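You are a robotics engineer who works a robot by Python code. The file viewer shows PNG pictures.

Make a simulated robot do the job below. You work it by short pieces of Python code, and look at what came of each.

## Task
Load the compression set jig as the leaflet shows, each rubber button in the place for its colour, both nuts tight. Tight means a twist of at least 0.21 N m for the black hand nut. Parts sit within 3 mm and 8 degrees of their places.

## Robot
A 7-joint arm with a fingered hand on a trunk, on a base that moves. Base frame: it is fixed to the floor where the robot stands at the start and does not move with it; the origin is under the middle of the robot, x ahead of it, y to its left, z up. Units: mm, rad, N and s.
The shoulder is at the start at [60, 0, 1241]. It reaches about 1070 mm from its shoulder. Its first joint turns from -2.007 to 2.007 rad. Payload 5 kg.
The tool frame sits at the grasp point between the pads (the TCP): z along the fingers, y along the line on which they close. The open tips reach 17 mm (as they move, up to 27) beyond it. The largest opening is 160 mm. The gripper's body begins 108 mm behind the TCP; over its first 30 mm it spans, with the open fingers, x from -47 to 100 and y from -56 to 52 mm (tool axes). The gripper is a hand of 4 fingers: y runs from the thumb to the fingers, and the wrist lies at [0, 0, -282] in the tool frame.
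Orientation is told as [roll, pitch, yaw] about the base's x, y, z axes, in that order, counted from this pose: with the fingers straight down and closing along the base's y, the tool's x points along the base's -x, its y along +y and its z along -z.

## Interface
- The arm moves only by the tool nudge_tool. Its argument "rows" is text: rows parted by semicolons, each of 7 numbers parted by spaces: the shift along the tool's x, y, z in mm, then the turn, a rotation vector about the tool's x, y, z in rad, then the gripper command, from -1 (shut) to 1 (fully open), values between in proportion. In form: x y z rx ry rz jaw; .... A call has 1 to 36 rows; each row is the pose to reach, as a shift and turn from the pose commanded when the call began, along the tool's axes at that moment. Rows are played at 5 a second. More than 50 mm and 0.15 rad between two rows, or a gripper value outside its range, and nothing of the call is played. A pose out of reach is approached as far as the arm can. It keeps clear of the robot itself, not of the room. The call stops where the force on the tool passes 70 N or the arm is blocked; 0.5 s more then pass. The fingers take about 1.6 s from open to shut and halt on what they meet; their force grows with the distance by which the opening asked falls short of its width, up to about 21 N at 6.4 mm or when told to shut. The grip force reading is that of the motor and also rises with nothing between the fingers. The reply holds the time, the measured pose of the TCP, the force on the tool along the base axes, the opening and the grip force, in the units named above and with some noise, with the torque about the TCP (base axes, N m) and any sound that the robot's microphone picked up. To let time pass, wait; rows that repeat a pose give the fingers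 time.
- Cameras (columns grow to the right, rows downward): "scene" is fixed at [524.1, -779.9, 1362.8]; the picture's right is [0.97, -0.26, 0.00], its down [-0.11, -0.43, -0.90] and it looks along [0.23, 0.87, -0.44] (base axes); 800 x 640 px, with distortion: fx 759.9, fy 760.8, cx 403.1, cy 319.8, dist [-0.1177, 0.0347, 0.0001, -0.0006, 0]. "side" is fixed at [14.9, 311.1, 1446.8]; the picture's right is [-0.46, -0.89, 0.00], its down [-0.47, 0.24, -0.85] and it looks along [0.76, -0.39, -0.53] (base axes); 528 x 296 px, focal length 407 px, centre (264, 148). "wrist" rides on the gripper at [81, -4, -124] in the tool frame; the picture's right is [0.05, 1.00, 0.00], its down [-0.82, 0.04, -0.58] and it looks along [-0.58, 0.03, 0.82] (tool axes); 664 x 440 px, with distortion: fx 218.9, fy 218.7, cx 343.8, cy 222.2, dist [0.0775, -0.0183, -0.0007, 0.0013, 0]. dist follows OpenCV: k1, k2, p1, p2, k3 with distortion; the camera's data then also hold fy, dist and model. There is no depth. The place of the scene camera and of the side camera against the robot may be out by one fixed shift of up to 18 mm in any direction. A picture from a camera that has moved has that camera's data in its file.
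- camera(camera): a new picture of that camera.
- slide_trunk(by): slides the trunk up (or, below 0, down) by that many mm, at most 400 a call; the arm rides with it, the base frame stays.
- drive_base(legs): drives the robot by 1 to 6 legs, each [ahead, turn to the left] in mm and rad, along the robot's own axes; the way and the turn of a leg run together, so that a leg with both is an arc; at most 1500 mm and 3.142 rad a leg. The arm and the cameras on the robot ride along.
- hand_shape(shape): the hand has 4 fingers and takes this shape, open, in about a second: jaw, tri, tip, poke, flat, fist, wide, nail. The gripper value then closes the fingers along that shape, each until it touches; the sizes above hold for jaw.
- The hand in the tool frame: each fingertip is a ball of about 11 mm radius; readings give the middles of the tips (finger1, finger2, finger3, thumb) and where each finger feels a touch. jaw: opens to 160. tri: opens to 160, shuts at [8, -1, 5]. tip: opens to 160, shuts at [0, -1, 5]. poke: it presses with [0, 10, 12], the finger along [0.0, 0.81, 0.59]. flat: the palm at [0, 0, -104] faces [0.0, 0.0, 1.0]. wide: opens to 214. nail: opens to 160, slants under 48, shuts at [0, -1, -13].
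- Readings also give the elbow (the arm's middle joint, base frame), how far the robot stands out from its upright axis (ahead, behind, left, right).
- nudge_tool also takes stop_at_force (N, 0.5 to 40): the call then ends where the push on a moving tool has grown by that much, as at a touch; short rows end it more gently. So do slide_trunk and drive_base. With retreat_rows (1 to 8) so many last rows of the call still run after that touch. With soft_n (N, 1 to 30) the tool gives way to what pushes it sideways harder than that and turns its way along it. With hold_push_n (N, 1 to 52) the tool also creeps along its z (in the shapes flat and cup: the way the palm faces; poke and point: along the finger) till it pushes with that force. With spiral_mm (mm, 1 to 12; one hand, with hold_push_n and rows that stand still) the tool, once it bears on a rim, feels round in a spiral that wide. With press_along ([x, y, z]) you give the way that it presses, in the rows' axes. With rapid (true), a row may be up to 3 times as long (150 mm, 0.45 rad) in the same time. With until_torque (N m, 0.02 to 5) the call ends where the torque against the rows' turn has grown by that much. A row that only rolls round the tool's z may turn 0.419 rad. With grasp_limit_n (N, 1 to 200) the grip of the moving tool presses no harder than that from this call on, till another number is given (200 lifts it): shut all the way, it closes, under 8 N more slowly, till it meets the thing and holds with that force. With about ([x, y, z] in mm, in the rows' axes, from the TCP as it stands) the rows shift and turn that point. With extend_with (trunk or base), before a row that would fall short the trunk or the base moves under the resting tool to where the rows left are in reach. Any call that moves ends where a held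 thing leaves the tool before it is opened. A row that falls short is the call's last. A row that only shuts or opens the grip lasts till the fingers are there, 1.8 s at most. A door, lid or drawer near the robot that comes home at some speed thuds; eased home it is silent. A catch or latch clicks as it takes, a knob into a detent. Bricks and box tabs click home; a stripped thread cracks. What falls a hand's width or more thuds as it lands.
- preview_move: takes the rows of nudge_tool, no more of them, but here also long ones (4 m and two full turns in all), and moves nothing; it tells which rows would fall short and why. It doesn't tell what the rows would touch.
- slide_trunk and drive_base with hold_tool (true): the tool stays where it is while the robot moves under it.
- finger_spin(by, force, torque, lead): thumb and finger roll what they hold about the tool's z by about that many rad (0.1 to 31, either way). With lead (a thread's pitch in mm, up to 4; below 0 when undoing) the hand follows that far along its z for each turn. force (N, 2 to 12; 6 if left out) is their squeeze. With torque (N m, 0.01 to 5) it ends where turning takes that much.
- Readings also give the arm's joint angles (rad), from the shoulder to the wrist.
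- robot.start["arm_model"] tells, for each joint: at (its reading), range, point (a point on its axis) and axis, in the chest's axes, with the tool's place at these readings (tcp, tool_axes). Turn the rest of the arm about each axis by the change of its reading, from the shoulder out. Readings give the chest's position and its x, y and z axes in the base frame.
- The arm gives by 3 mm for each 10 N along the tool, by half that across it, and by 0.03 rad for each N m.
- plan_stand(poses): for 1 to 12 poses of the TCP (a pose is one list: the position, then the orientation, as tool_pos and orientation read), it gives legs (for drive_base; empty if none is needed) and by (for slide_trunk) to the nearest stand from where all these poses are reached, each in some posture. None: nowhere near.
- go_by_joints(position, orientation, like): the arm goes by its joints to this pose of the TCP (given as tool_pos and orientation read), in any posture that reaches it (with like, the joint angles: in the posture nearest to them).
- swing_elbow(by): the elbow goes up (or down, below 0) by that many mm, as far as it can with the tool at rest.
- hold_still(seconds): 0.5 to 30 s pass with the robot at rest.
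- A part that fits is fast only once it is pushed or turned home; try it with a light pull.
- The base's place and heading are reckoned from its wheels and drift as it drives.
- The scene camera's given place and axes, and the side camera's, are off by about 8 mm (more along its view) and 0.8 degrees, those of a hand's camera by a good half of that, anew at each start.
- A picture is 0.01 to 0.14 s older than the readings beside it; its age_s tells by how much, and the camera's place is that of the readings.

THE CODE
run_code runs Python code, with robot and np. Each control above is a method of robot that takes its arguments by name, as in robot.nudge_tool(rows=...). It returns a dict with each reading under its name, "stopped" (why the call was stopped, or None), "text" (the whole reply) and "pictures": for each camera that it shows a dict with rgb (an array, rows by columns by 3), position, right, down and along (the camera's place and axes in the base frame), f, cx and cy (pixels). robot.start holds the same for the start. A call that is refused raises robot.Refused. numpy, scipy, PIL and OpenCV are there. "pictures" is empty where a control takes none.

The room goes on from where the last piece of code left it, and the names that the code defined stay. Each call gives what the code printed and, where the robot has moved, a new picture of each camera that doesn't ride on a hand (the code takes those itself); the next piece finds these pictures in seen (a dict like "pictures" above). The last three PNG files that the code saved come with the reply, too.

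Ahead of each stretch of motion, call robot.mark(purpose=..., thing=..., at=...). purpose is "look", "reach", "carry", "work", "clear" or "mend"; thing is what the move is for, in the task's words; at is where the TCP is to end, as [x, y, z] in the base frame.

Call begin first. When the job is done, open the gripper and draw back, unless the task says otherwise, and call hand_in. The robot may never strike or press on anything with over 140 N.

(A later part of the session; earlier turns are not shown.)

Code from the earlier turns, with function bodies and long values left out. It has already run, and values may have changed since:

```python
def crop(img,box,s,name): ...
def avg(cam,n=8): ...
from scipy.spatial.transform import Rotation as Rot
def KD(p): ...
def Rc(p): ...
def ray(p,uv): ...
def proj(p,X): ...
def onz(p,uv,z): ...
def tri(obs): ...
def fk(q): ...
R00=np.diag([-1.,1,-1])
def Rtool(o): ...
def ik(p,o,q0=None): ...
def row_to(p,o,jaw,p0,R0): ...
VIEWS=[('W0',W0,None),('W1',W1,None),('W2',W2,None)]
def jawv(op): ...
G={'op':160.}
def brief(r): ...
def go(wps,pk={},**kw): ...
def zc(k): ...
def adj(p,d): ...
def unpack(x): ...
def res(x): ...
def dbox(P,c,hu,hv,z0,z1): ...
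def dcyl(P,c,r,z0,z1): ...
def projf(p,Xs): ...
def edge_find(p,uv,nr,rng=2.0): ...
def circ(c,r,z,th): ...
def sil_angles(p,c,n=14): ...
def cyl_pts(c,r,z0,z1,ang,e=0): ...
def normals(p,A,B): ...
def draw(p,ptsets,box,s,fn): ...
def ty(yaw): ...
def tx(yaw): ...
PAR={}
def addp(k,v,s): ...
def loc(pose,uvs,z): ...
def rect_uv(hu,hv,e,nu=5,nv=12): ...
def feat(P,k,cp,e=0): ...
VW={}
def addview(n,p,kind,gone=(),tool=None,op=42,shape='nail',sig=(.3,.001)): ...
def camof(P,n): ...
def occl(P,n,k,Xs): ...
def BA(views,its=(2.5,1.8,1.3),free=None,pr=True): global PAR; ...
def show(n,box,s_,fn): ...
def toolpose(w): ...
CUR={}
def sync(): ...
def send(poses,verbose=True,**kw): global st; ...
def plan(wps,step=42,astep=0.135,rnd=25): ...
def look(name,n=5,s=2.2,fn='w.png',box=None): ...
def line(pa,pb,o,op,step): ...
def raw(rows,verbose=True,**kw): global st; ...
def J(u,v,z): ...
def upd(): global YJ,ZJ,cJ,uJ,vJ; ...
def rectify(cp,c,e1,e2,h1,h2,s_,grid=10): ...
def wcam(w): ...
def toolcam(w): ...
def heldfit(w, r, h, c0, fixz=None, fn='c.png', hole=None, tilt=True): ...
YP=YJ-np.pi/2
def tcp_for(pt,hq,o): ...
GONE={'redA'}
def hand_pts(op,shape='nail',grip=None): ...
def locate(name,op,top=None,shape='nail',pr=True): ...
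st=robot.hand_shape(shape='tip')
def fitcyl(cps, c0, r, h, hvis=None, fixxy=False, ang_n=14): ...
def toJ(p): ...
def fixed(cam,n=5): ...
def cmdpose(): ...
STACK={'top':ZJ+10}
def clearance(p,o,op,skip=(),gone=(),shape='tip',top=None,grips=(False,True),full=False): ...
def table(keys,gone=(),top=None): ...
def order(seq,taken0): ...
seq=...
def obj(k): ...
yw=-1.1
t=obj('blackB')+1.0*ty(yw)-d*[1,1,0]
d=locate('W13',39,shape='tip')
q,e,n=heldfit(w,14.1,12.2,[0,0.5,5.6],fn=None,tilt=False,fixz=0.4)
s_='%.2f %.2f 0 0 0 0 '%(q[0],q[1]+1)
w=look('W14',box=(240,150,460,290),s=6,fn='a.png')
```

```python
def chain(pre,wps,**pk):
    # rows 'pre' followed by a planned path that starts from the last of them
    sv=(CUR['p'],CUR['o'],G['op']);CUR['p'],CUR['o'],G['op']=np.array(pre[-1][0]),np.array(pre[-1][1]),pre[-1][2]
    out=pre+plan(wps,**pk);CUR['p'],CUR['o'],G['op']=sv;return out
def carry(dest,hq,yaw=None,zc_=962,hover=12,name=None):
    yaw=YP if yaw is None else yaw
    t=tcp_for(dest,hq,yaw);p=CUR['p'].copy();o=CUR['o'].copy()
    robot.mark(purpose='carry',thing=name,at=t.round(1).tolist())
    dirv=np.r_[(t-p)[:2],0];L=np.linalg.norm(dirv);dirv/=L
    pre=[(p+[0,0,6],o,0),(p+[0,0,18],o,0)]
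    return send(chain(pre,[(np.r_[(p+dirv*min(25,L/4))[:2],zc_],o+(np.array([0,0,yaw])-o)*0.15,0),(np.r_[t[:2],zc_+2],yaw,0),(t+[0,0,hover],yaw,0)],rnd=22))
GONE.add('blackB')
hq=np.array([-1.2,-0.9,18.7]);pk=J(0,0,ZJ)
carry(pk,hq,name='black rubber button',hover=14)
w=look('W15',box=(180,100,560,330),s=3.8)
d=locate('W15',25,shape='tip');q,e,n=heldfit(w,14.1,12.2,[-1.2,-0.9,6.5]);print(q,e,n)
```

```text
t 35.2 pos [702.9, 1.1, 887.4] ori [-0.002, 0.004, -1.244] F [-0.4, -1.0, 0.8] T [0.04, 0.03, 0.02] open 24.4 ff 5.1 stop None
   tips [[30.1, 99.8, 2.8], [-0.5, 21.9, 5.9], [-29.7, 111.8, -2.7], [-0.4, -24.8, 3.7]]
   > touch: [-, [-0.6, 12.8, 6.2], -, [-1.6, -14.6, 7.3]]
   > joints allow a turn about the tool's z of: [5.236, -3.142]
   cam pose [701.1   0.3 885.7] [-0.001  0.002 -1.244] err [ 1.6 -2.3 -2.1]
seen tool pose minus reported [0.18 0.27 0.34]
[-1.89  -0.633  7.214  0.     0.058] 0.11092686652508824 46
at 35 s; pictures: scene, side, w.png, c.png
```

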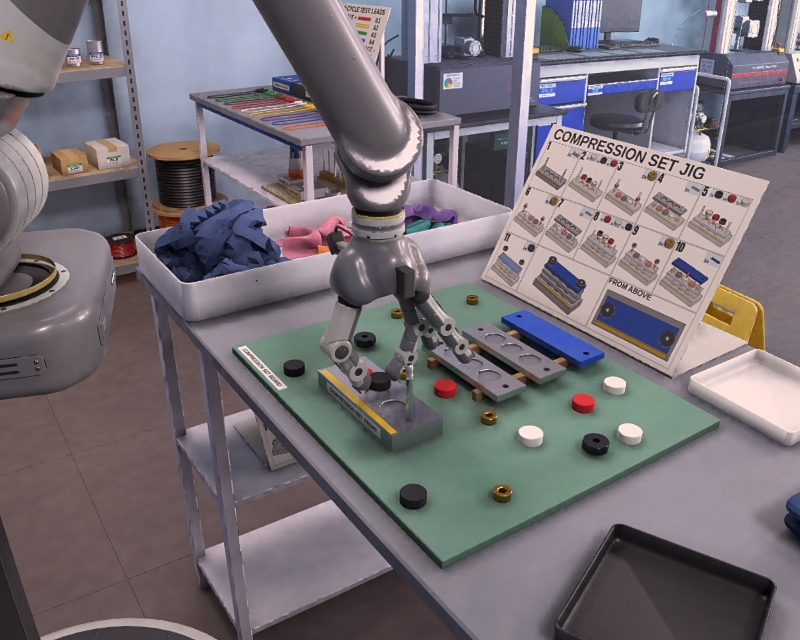

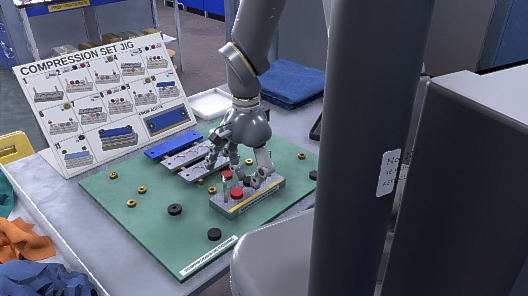

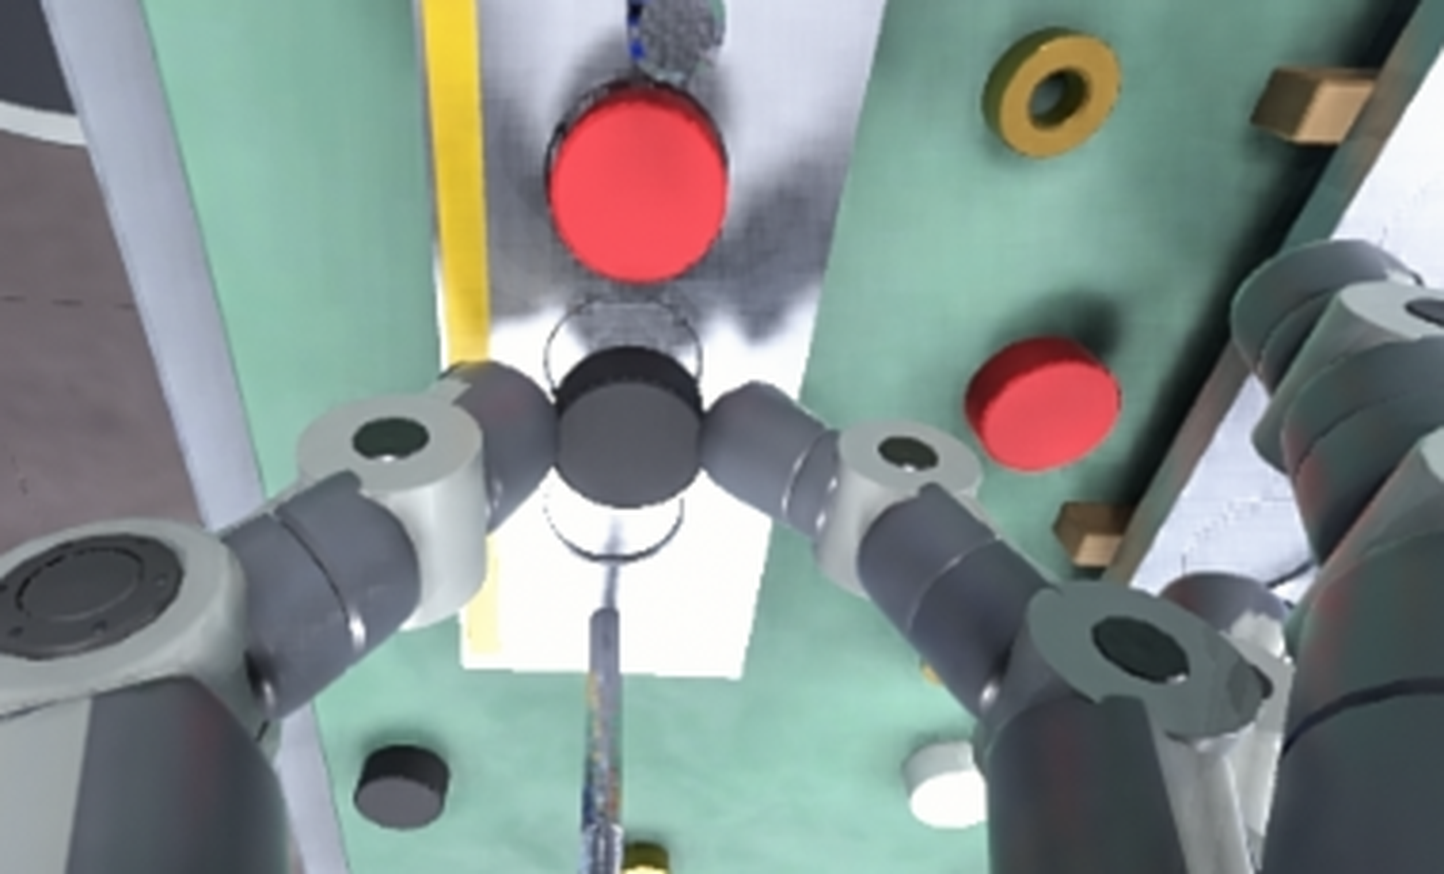

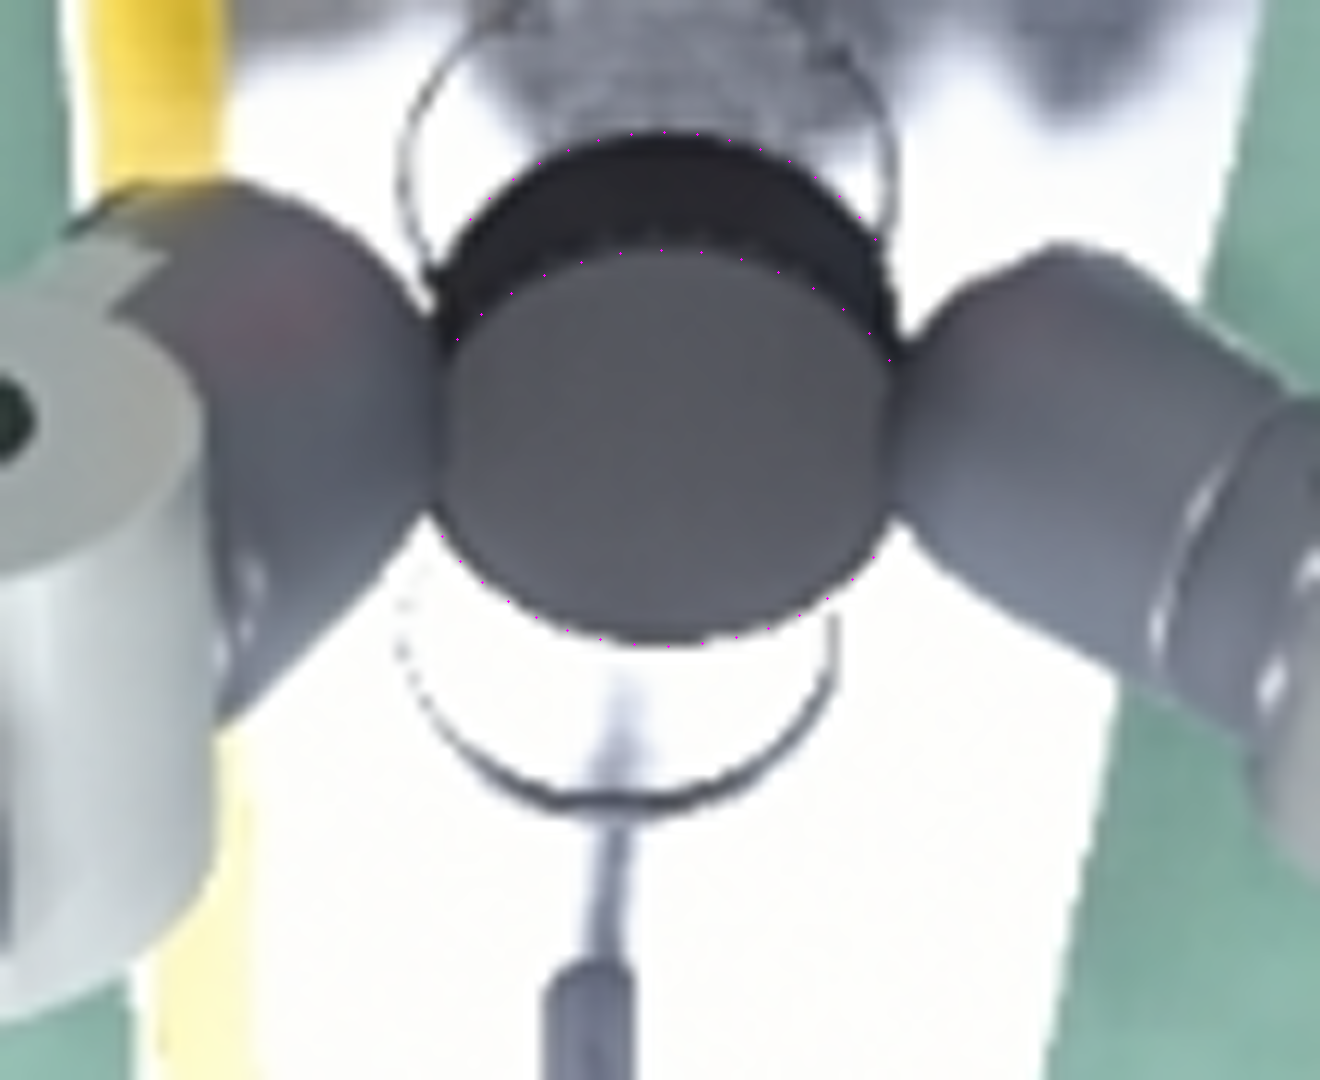

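```python
NV=[20]
def see(op,shape='tip',box=(180,100,560,330),s=3.8,fn='w.png',pr=True,n=4):
    NV[0]+=1;name='W%d'%NV[0];w=look(name,n=n,box=box,s=s,fn=fn);w,t=VIEWS[-1][1:]
    addview(name,w,'W',gone=GONE,tool=t,op=op,shape=shape,sig=(1.0,.002));VW[name]['top']=STACK['top']
    BA([name],its=(2.5,1.6,1.2),free=['v'+name],pr=False)
    cp=camof(PAR,name);tc=toolcam(w);Rt=Rc(cp).T@Rc(tc);pt=cp['position']-Rt@tc['position']
    o=Rot.from_matrix(Rt@R00.T).as_euler('xyz');o[2]+=2*np.pi*np.round((CUR['o'][2]-o[2])/(2*np.pi))
    if pr: print(name,'seen',pt.round(2),o.round(4),'minus reported',(pt-CUR['p']).round(2))
    CUR.update(p=pt,R=Rt,o=o,cam=cp,name=name);return w
def heldJ(hq): return toJ(CUR['p']+CUR['R']@hq)
hq=np.array([-1.3,-0.8,18.7])
def lower(dest,hq,yaw=None,under=3.5,f=1.5,op=0,mid=5):
    yaw=YP if yaw is None else yaw
    t=tcp_for(dest,hq,yaw)
    send(line(CUR['p'],t+[0,0,mid],yaw,op,4)+line(t+[0,0,mid],t-[0,0,under],yaw,op,1.7),stop_at_force=f)
see(25,fn=None);print(heldJ(hq))
lower(pk,hq);see(25);print(heldJ(hq))
```

```text
W21 seen [701.24   0.56 886.08] [-0.001  0.002 -1.244] minus reported [0.17 0.27 0.39]
[ 1.144 -2.569 12.296]
t 37.0 pos [699.8, 3.9, 875.9] ori [0.005, -0.002, -1.244] F [0.0, 0.0, 1.2] T [0.0, 0.02, -0.03] open 24.5 ff 5.3 stop stopped in row 7: the force on the tool changed by as much as was asked; the commanded pose now lies on the row's line, as far along as the tool got
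   tips [[30.1, 99.8, 2.8], [-0.5, 21.9, 5.9], [-29.7, 111.8, -2.7], [-0.4, -24.8, 3.7]]
   > touch: [-, [-1.0, 14.8, 7.0], -, [-0.8, -15.9, 7.3]]
   > joints allow a turn about the tool's z of: [5.236, -3.316]
   > stopped in row 7: the force on the tool changed by as much as was asked; the commanded pose now lies on the row's line, as far along as the tool got
   cam pose [697.1   3.5 874.7] [ 0.006 -0.002 -1.245] err [-2.2  0.8  4.4]
W22 seen [698.21   3.62 874.97] [ 0.006 -0.003 -1.245] minus reported [1.14 0.13 0.29]
[-0.614  1.208  1.187]
at 37 s; pictures: scene, side, w.png
```

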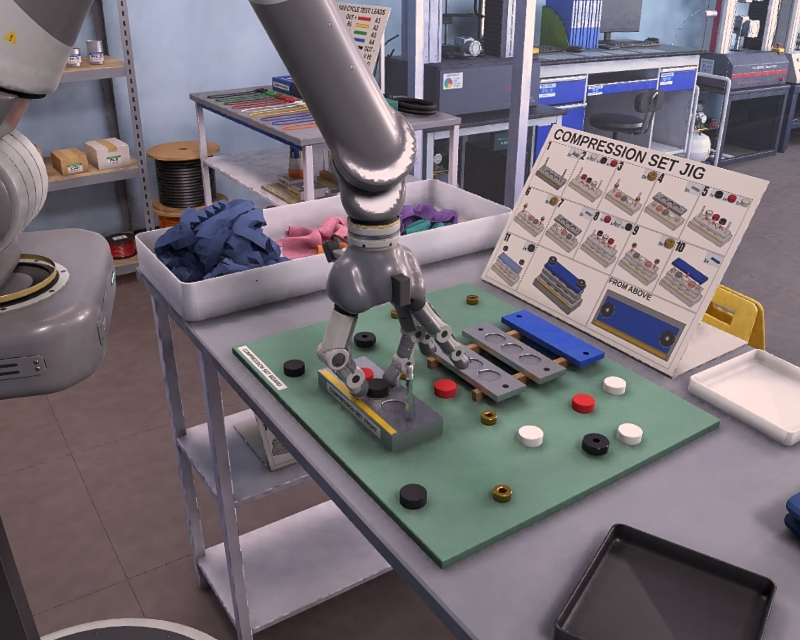

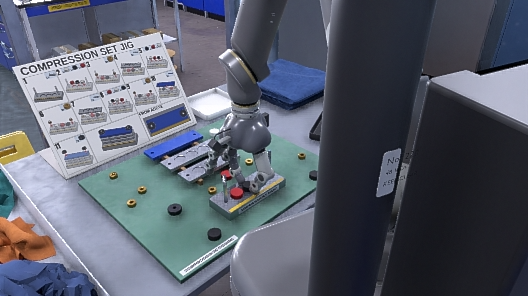

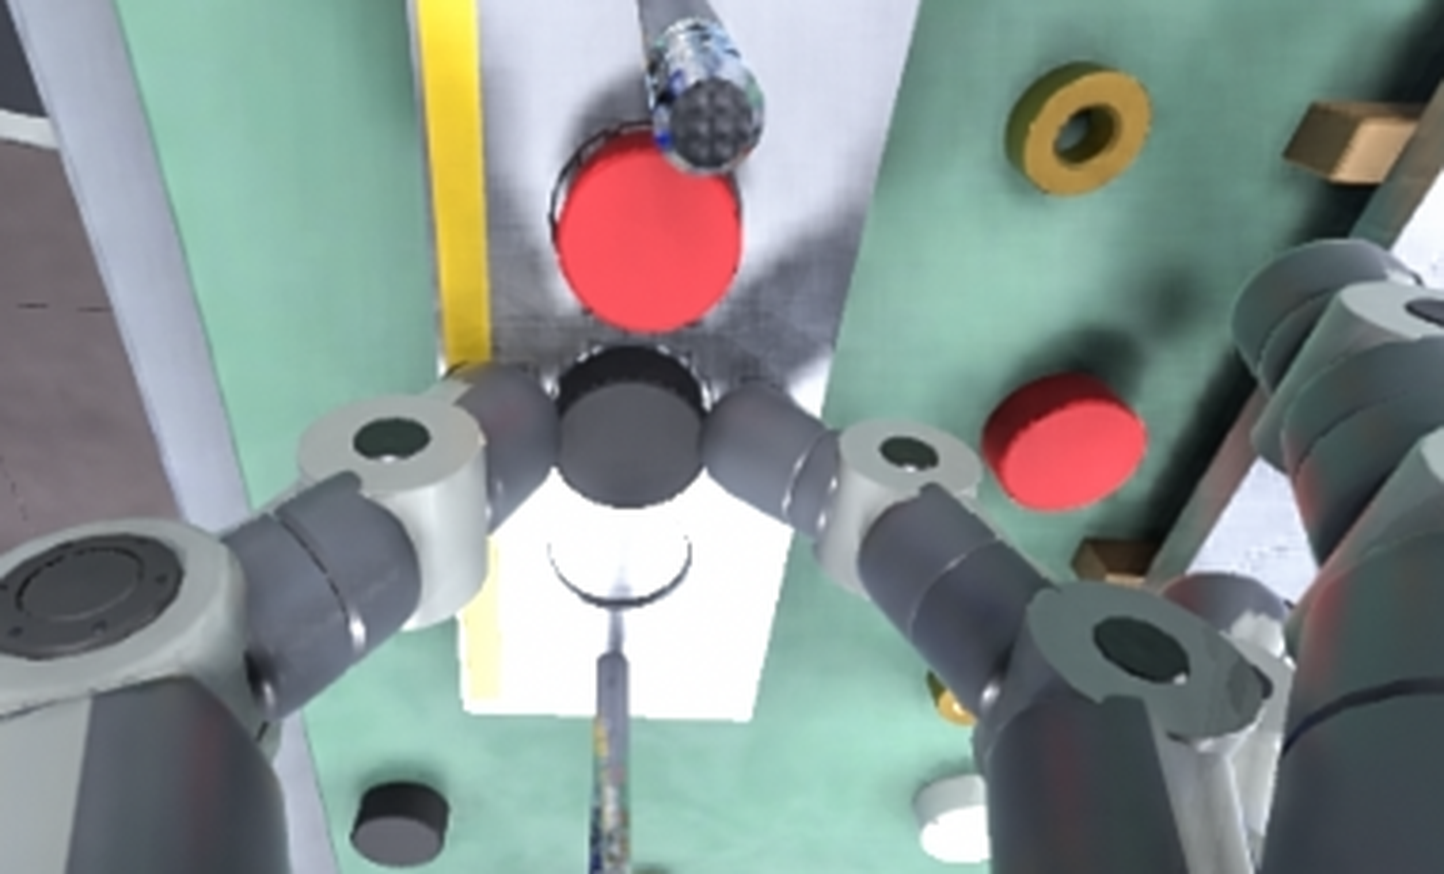

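```python
cS=camof(PAR,'S0');cD=camof(PAR,'D0')
for n,a,b in [('white near-left rim',(690,378),(187,98)),('white near-right rim',(790,437),(208,117)),('white far-left',(757,349),(222,88))]:
    print(n,toJ(onz(cS,a,845)).round(0),toJ(onz(cD,b,845)).round(0))
for a in [(617,524),(773,582),(557,622)]: print('black',toJ(onz(cS,a,845)).round(0))
print('leaflet corner',toJ(onz(cS,(673,378),822)).round(0),toJ(onz(cS,(481,279),822)).round(0))
for k,y in(('whiteB',-2.15),('whiteC',-2.1),('whiteC',-0.7)):
    P,Rr=hand_pts(38,'tip',False);P=P@Rtool([0,0,y]).T+obj(k)+[0,0,18];print(k,toJ(P[30]).round(0),toJ(P[45]).round(0))
```

```text
white near-left rim [ 378. -187.  -10.] [ 527. -209.  -10.]
white near-right rim [ 365. -345.  -10.] [ 364. -171.  -10.]
white far-left [ 531. -190.  -10.] [ 506. -349.  -10.]
black [  76. -330.  -10.]
black [ 136. -469.  -10.]
black [ -61. -387.  -10.]
leaflet corner [ 393. -151.  -33.] [387. 269. -33.]
whiteB [ 389. -211.    6.] [ 342. -248.    6.]
whiteC [ 323. -294.    6.] [ 278. -333.    6.]
whiteC [ 309. -131.    6.] [ 340. -182.    6.]
at 37 s; pictures: none, as the robot has not moved
```

```python
_cl=clearance
def clearance(p,o,op,skip=(),gone=(),shape='tip',top=None,grips=(False,True),full=False):
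    D=_cl(p,o,op,skip,gone,shape,top,grips,True);o=[0,0,o] if np.isscalar(o) else o
    PP=[hand_pts(op,shape,g) for g in grips];P=np.concatenate([a for a,b in PP])@Rtool(o).T+p;Rr=np.concatenate([b for a,b in PP])-1
    D['wtray']=(dbox(P,J(450,-268,0),85,85,820,848)-Rr).min();D['btray']=(dbox(P,J(40,-430,0),120,105,820,848)-Rr).min()
    k=min(D,key=D.get);return D if full else (D[k],k)
seq=seq[1:]
b=order(seq,GONE);print(b[0]);[print(x[0],float(x[1]),float(x[2])) for x in b[1]]
table(['whiteA','whiteB','whiteC'])
```

```text
7.049529404397337
whiteC -2.0 8.4
sp1 -1.25 9.4
sp4 -0.3 6.2
whiteB -3.4 7.6
redC -1.25 15.8
blackA -1.15 8.9
sp3 -0.2 7.9
sp5 -1.6 7.3
blackC -1.2 8.9
whiteA -1.25 31.1
redB -0.0 7.8
sp2 -1.25 41.3
sp6 -1.25 13.8
nutA -1.25 51.1
nutB -1.25 66.6
 whiteA   12  -1  -5   0   9  -3  -5   1  16  14  10   8   6   2   3  -6  -5   2   1  -7  -8  -8   4  -8  -8  -7 -12 -19 -19 -12 -14 -19 -19 -10  -9  -7 -14  -3
 whiteB    6   9   6  -5  -8  -8   5  -6  -8  -6   1   1   1   0 -11 -14  -8  -8 -13 -15 -15 -13 -15 -15 -13  -9  -4  -6 -19 -19 -18  -7 -19 -19 -19 -19 -15 -19
 whiteC   -3  -1   1   5   5   1   2   7   1   1  11  18  20  23  18  13   8   3   0  -3  -5  -4  -2   0  -5  -8  -7   6  -7  -8  -6   3   3   0   2   2  -7  -5
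         4.4 4.2 4.1 3.9 3.8 3.6 3.5 3.3 3.2 3.0 2.9 2.7 2.6 2.4 2.3 2.1 2.0 1.8 1.7 1.5 1.4 1.2 1.1 0.9 0.8 0.6 0.5 0.3 0.2 0.0 0.1 0.3 0.4 0.6 0.7 0.9 1.0 1.2
at 37 s; pictures: none, as the robot has not moved
```

```python
ELOG=[]
def elog(tag=''):
    p,Rr,e=cmdpose();er=Rot.from_matrix(CUR['R']@Rr.T).as_rotvec();ELOG.append((tag,p,Rr,CUR['p'].copy(),CUR['R'].copy()))
    print(tag,'cmd',p.round(1),'seen-cmd',(CUR['p']-p).round(2),er.round(4),'tool_pos-cmd',(np.array(st['tool_pos'])-p).round(1));return p,Rr
def rebase():
    # long moves start from the commanded pose, so that errors don't add up
    p,Rr,e=cmdpose();o=Rot.from_matrix(Rr@R00.T).as_euler('xyz');o[2]+=2*np.pi*np.round((CUR['o'][2]-o[2])/(2*np.pi));CUR.update(p=p,R=Rr,o=o)
elog('place blackB')
def release_to(k,yaw,op_rel,op_new,what,name,zc_=965,hover=42):
    rebase();p=CUR['p'].copy();o=CUR['o'].copy();t=obj(k)+1.0*ty(yaw)+[0,0,hover]
    robot.mark(purpose='clear',thing=what,at=np.r_[p[:2],zc_].round(1).tolist())
    send([(p,o,op_rel)],verbose=False)
    robot.mark(purpose='reach',thing=name,at=(t-[0,0,hover-19]).round(1).tolist())
    rebase();p=CUR['p'].copy();o=CUR['o'].copy()
    dirv=np.r_[(t-p)[:2],0];L=np.linalg.norm(dirv);dirv/=L
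    pre=[(p+[0,0,6],o,op_rel),(p+[0,0,22],o,op_rel)]
    a=np.r_[p[:2],zc_];b=np.r_[(t-dirv*min(40,L/4))[:2],zc_-5]
    return send(chain(pre,[(a,o,op_new),(b,yaw,op_new),(t+[0,0,22],yaw,op_new),(t,yaw,op_new)],rnd=28))
yw=-2.05
release_to('whiteC',yw,36,38,'black rubber button','white rubber button')
see(39);elog('hover whiteC');print('aim error',CUR['R'].T@(obj('whiteC')-CUR['p']))
q=fitcyl([fixed('scene'),fixed('side')],J(0,0,ZJ+9.3),14.1,12);print('black in jig frame',toJ(q))
```

```text
place blackB cmd [698.6   4.2 876.6] seen-cmd [-0.36 -0.6  -1.67] [ 0.001 -0.005  0.004] tool_pos-cmd [ 1.2 -0.3 -0.7]
t 41.4 pos [974.4, -138.9, 871.0] ori [-0.004, 0.002, -2.047] F [0.6, 0.3, 0.0] T [0.02, 0.01, 0.01] open 36.6 ff 0.0 stop None
   tips [[29.9, 124.3, -15.4], [-0.4, 29.7, 6.1], [-31.1, 119.1, -10.4], [0.7, -31.3, 4.0]]
   > joints allow a turn about the tool's z of: [4.014, -3.316]
   cam pose [ 974.1 -137.8  869.6] [-0.002  0.002 -2.048] err [-3.8  1.1 -2.4]
W23 seen [ 972.63 -138.86  869.61] [-0.003  0.002 -2.046] minus reported [-1.44 -1.04 -0.01]
hover whiteC cmd [ 977.9 -138.2  871.7] seen-cmd [-5.25 -0.63 -2.06] [0.002 0.001 0.004] tool_pos-cmd [-3.5 -0.7 -0.7]
aim error [ 2.308  3.842 39.601]
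black in jig frame [-0.018  0.878  9.732]
at 41 s; pictures: scene, side, w.png
```

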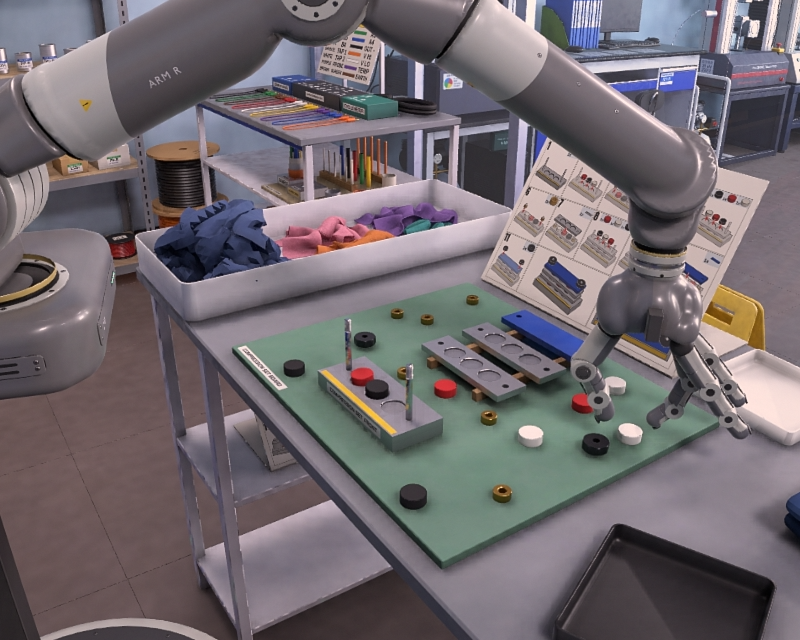

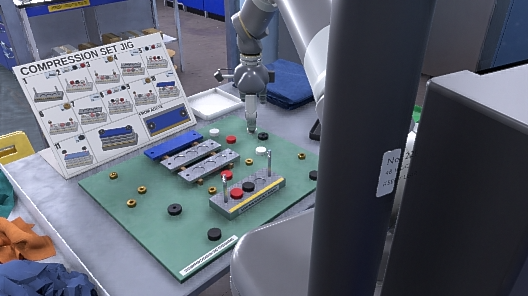

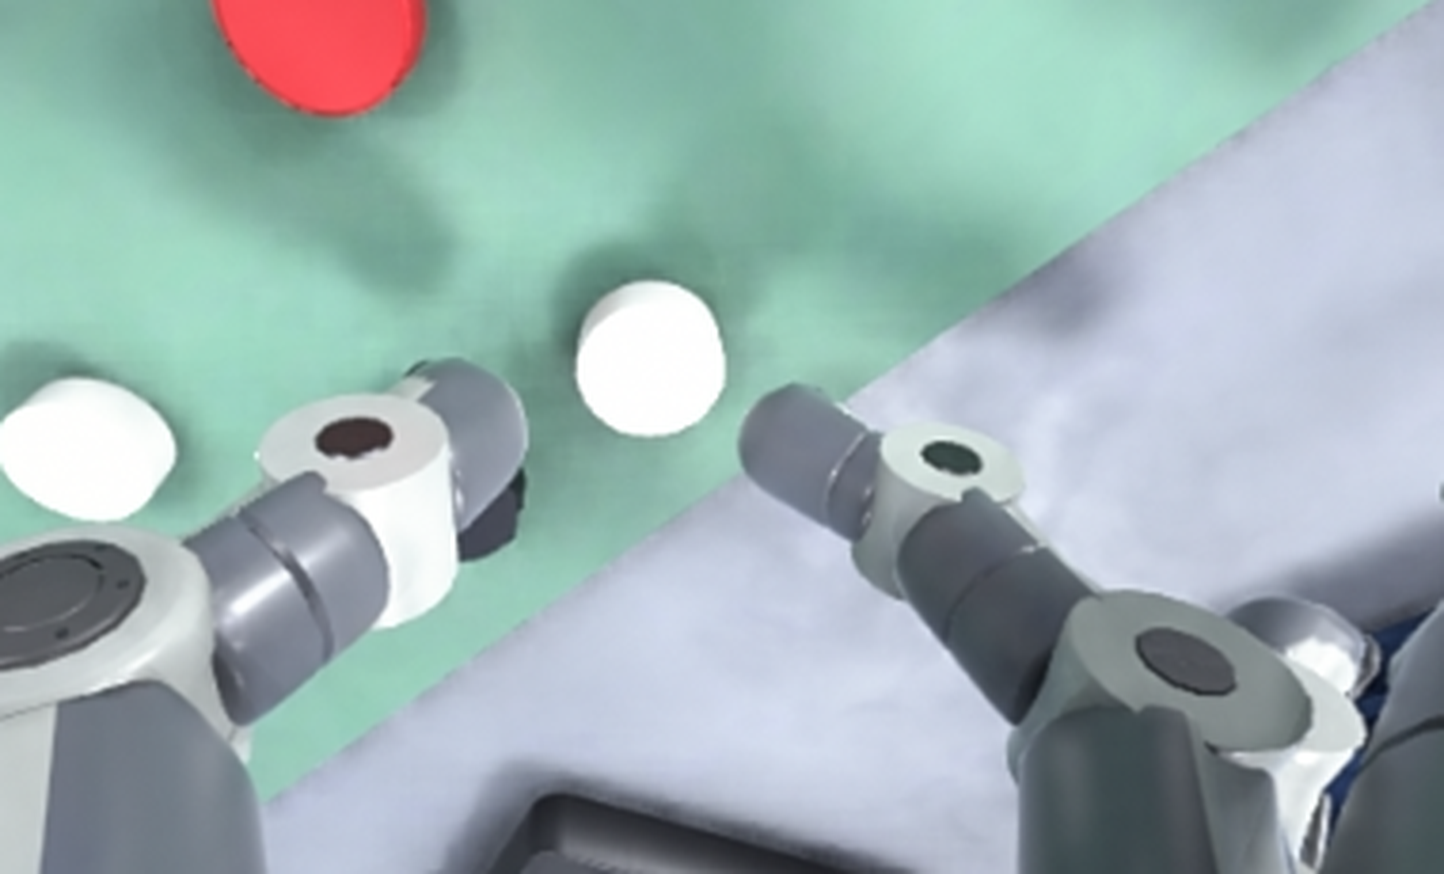

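```python
def down_to(t,op,mid,under,f=1.5,s1=4.5,s2=1.8,o=None,**kw):
    o=CUR['o'].copy() if o is None else o
    return send(line(CUR['p'],t+[0,0,mid],o,op,s1)+line(t+[0,0,mid],t-[0,0,under],o,op,s2),stop_at_force=f,**kw)
def pick_down(k,op):
    t=obj(k)-CUR['R']@[0,-1.0,18.6]
    down_to(t,op,9,4);w=see(op,box=(240,150,460,290),s=6,fn='a.png');e=CUR['R'].T@(obj(k)-CUR['p']);print('part in tool frame',e.round(2));return e
e=pick_down('whiteC',38);elog('touch whiteC')
```

```text
t 43.9 pos [984.5, -138.0, 851.8] ori [-0.002, 0.002, -2.045] F [-0.5, 0.4, 0.6] T [0.02, -0.01, -0.02] open 37.2 ff 0.0 stop stopped in row 10: the force on the tool changed by as much as was asked; the commanded pose now lies on the row's line, as far along as the tool got
   tips [[29.9, 124.3, -15.4], [-0.4, 29.7, 6.1], [-31.1, 119.1, -10.4], [0.7, -31.3, 4.0]]
   > touch: [-, -, -, [-2.6, -31.1, 15.2]]
   > joints allow a turn about the tool's z of: [3.84, -3.142]
   > stopped in row 10: the force on the tool changed by as much as was asked; the commanded pose now lies on the row's line, as far along as the tool got
   cam pose [ 983.  -139.2  848.9] [-0.001  0.003 -2.047] err [ 5.  -0.3  4.3]
W24 seen [ 981.88 -139.26  849.22] [-0.002  0.004 -2.045] minus reported [-1.09 -0.03  0.28]
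part in tool frame [-1.57 -4.64 19.22]
touch whiteC cmd [ 983.2 -138.4  851.4] seen-cmd [-1.27 -0.86 -2.23] [0.004 0.001 0.005] tool_pos-cmd [1.3 0.4 0.4]
at 44 s; pictures: scene, side, a.png
```

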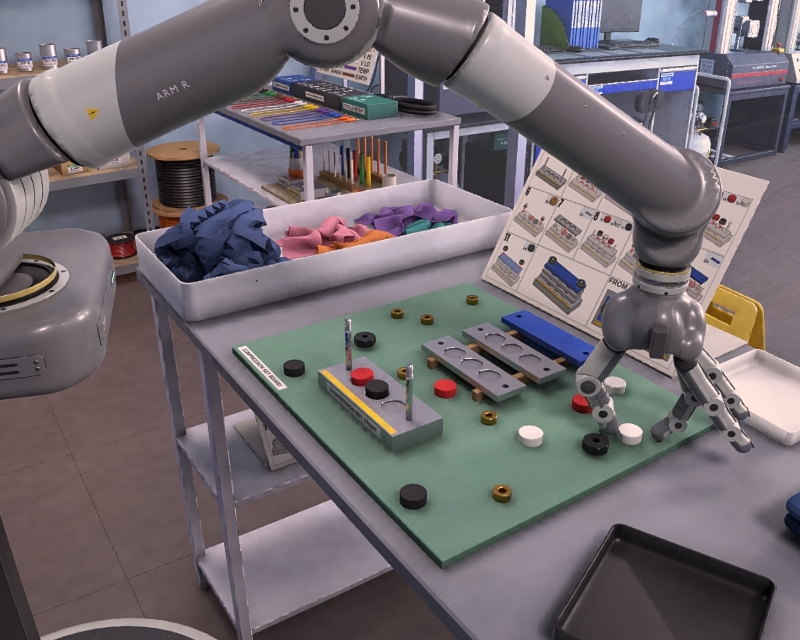

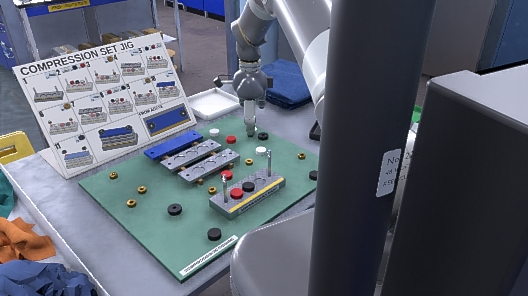

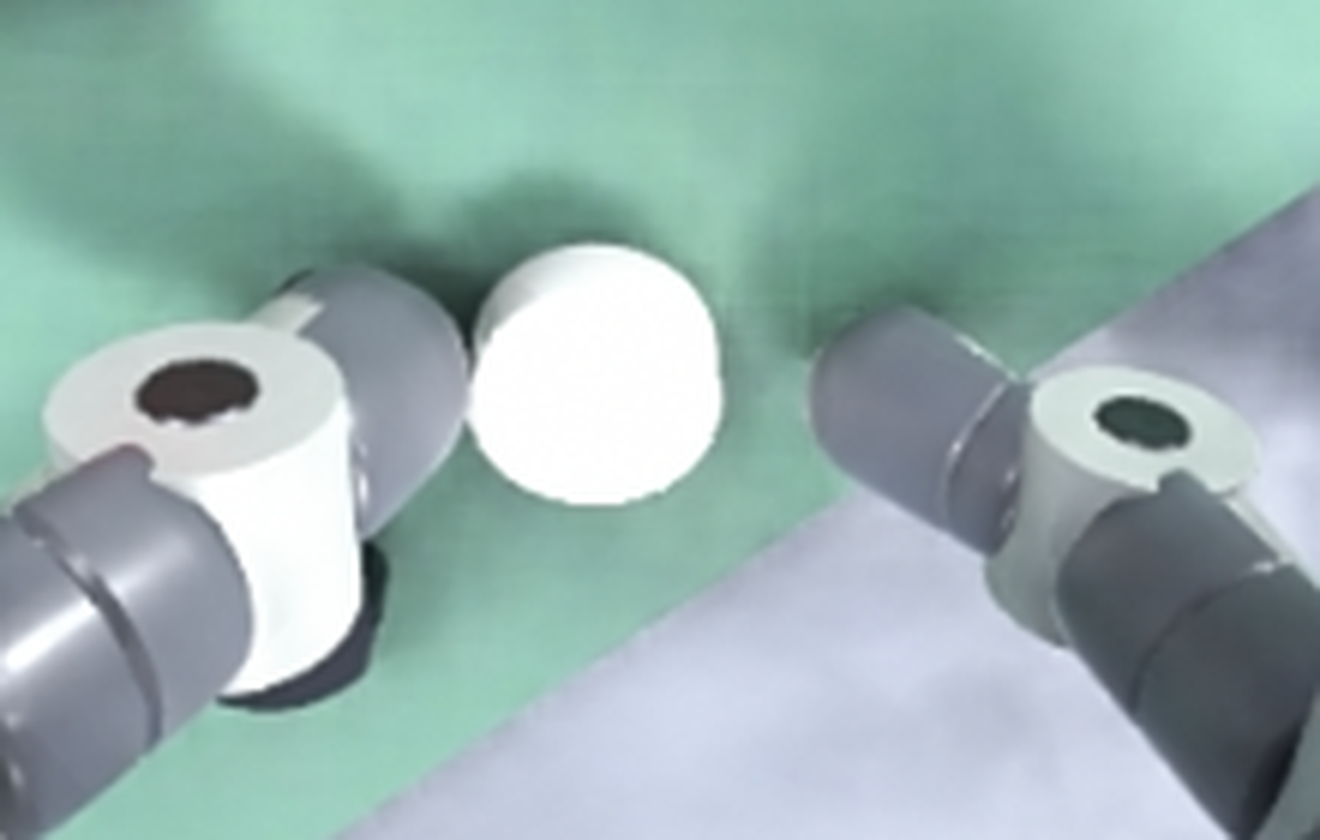

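```python
def shut(e,op,k=0.8,dz=0.0,lim=5,xo=0.0):
    dx,dy=k*(e[0]-xo),k*(e[1]+1)
    s_='%.2f %.2f %.2f 0 0 0 '%(dx,dy,dz)
    if np.hypot(dx,dy)>0.8: return raw(s_+'%.4f;'%jawv(op)+s_+'-1',grasp_limit_n=lim)
    return raw('0 0 %.2f 0 0 0 -1'%dz,grasp_limit_n=lim)
shut(e,38)
GONE.add('whiteC')
w=see(25,box=(240,150,460,290),s=6,fn='a.png');print(heldfit(w,14.1,12.2,[0,-0.5,6.5],fn='c.png',tilt=False,fixz=0.3))
```

```text
t 45.4 pos [980.1, -138.3, 851.1] ori [-0.002, 0.002, -2.045] F [-0.1, 0.4, -0.2] T [0.02, 0.02, 0.01] open 25.3 ff 4.6 stop None
   tips [[29.6, 114.9, -7.1], [0.0, 22.7, 6.4], [-30.1, 113.2, -5.7], [0.3, -25.5, 4.4]]
   > touch: [-, [1.0, 14.1, 6.7], -, [-2.1, -15.9, 7.1]]
   > joints allow a turn about the tool's z of: [3.84, -3.316]
   cam pose [ 978.8 -139.6  848.2] [-0.     0.003 -2.046]
W25 seen [ 977.84 -139.55  849.04] [-0.003  0.004 -2.045] minus reported [-1.    0.06  0.86]
(array([ 0.921, -0.841,  6.138, -0.   , -0.   ]), np.float64(0.11755419720633761), np.int64(36))
at 45 s; pictures: scene, side, a.png, c.png
```

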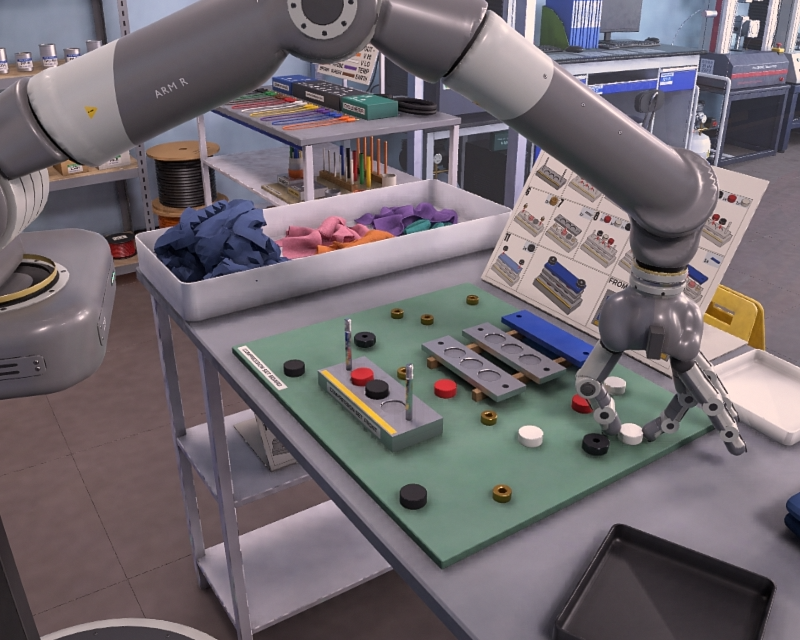

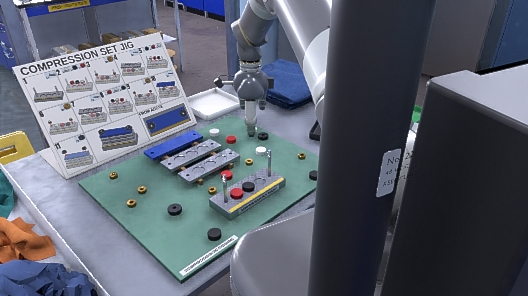

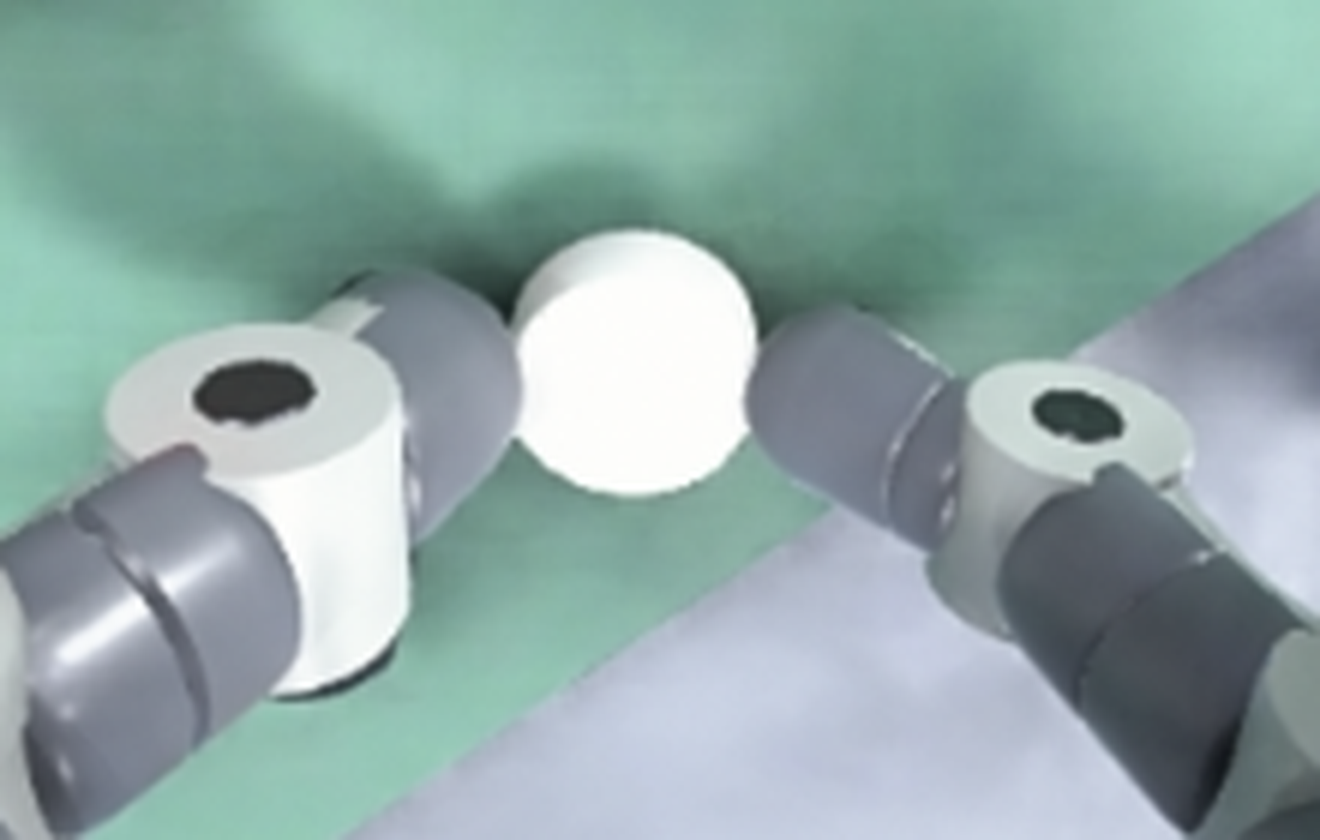

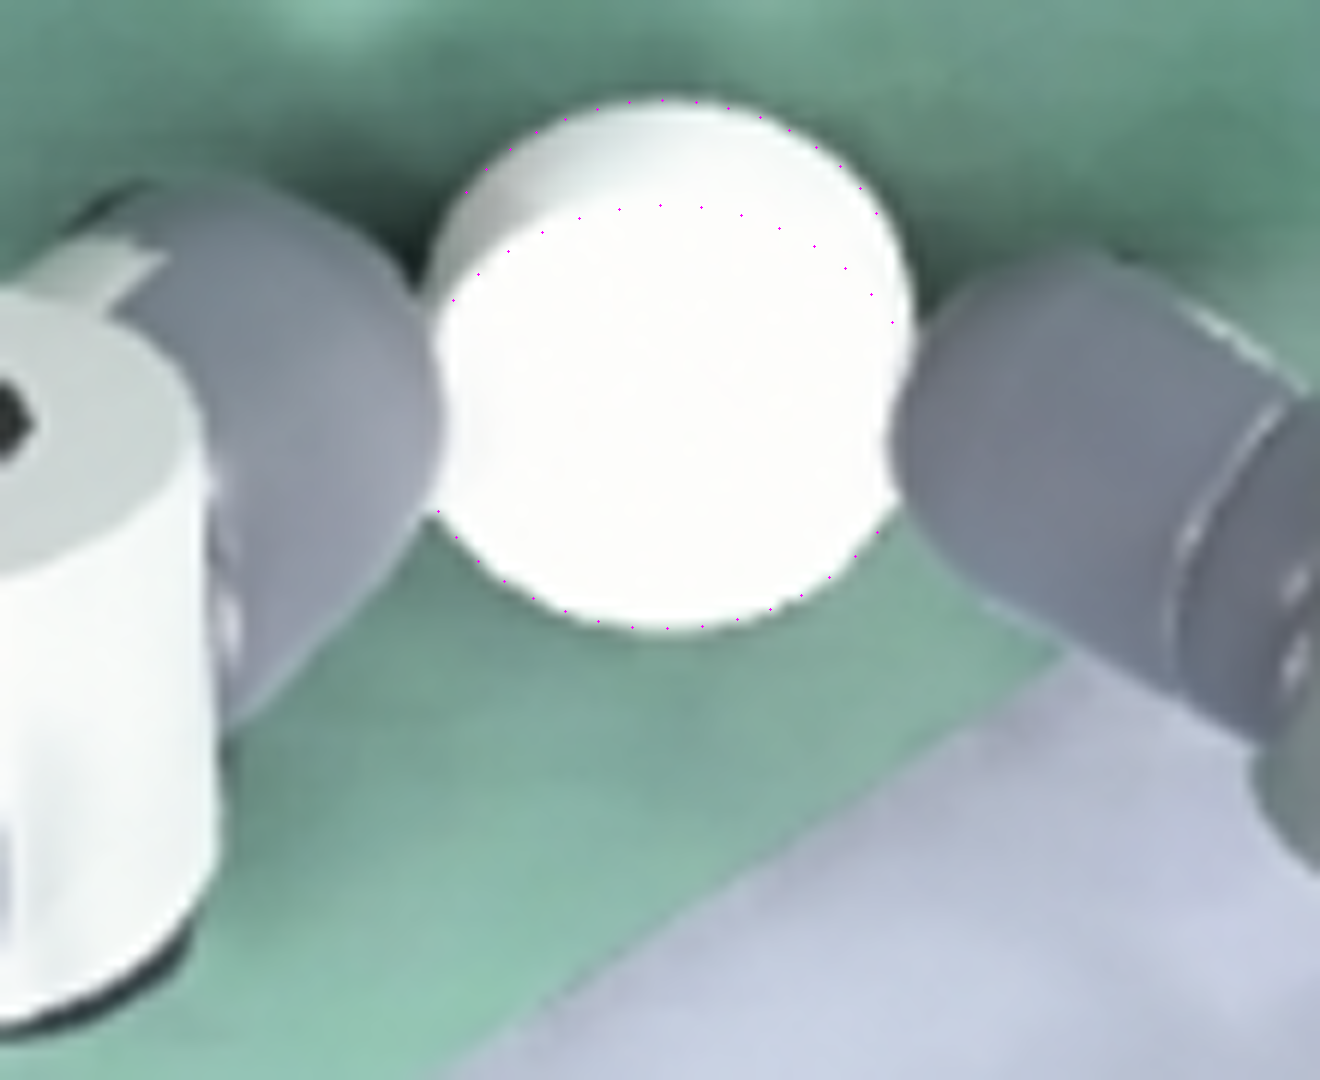

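```python
BIAS=np.array([-0.5,-0.6,-1.8]);RB=Rot.from_rotvec([0.001,0,0.004]).as_matrix()
def rebase():
    p,Rr,e=cmdpose();Rr=RB@Rr;o=Rot.from_matrix(Rr@R00.T).as_euler('xyz');o[2]+=2*np.pi*np.round((CUR['o'][2]-o[2])/(2*np.pi));CUR.update(p=p+BIAS,R=Rr,o=o)
def put_button(v,z,hq,name,zc_=962):
    dest=J(0,v,z);rebase();carry(dest,hq,name=name,hover=14,zc_=zc_)
    w=see(25,fn='b.png');print('hover',heldJ(hq).round(2));print(heldfit(w,14.1,12.2,[hq[0],hq[1],hq[2]-12.2],fn=None,tilt=False,fixz=0.3));elog('hover')
    rebase();lower(dest,hq);see(25);print('at touch',heldJ(hq).round(2));elog('touch')
hq=np.array([0.55,-0.85,18.9])
put_button(-37,ZJ,hq,'white rubber button')
```

```text
t 48.7 pos [710.4, -34.1, 890.6] ori [-0.004, 0.001, -1.25] F [-0.1, 1.2, 0.7] T [-0.03, -0.01, 0.03] open 25.3 ff 4.8 stop None
   tips [[29.7, 100.0, 2.0], [0.0, 22.7, 6.4], [-29.6, 108.7, -1.5], [0.3, -25.5, 4.4]]
   > touch: [-, [-0.1, 14.1, 7.0], -, [-0.4, -14.6, 7.4]]
   > joints allow a turn about the tool's z of: [5.236, -3.142]
   cam pose [709.  -33.7 887.8] [-0.004  0.002 -1.25 ] err [-2.7  0.4 -0.1]
W26 seen [708.92 -34.59 889.6 ] [-0.004  0.001 -1.249] minus reported [-0.13 -0.85  1.77]
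hover [ -2.86 -36.51  15.63]
(array([ 0.549, -0.58 ,  6.96 , -0.   , -0.   ]), np.float64(0.25715998810045226), np.int64(39))
hover cmd [712.5 -32.5 889.7] seen-cmd [-3.63 -2.08 -0.14] [0.001 0.005 0.003] tool_pos-cmd [-2.1 -1.6  0.9]
t 50.9 pos [713.4, -33.2, 876.0] ori [-0.003, 0.002, -1.251] F [0.9, -1.0, 0.5] T [0.0, 0.01, 0.01] open 25.6 ff 5.2 stop stopped in row 8: the force on the tool changed by as much as was asked; the commanded pose now lies on the row's line, as far along as the tool got
   tips [[29.7, 100.0, 2.0], [0.0, 22.7, 6.4], [-29.6, 108.7, -1.5], [0.3, -25.5, 4.4]]
   > touch: [-, [-0.2, 15.5, 8.2], -, [-2.0, -15.5, 8.3]]
   > joints allow a turn about the tool's z of: [5.236, -3.142]
   > stopped in row 8: the force on the tool changed by as much as was asked; the commanded pose now lies on the row's line, as far along as the tool got
   cam pose [712.8 -33.7 873.8] [-0.003  0.001 -1.25 ] err [1.1 0.5 3.3]
W27 seen [711.56 -34.06 874.62] [-0.004  0.001 -1.25 ] minus reported [-1.28 -0.38  0.86]
at touch [ -0.17 -36.84   0.65]
touch cmd [712.1 -33.6 875. ] seen-cmd [-0.56 -0.48 -0.37] [0.    0.003 0.001] tool_pos-cmd [1.3 0.4 1. ]
at 51 s; pictures: scene, side, b.png, w.png
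```

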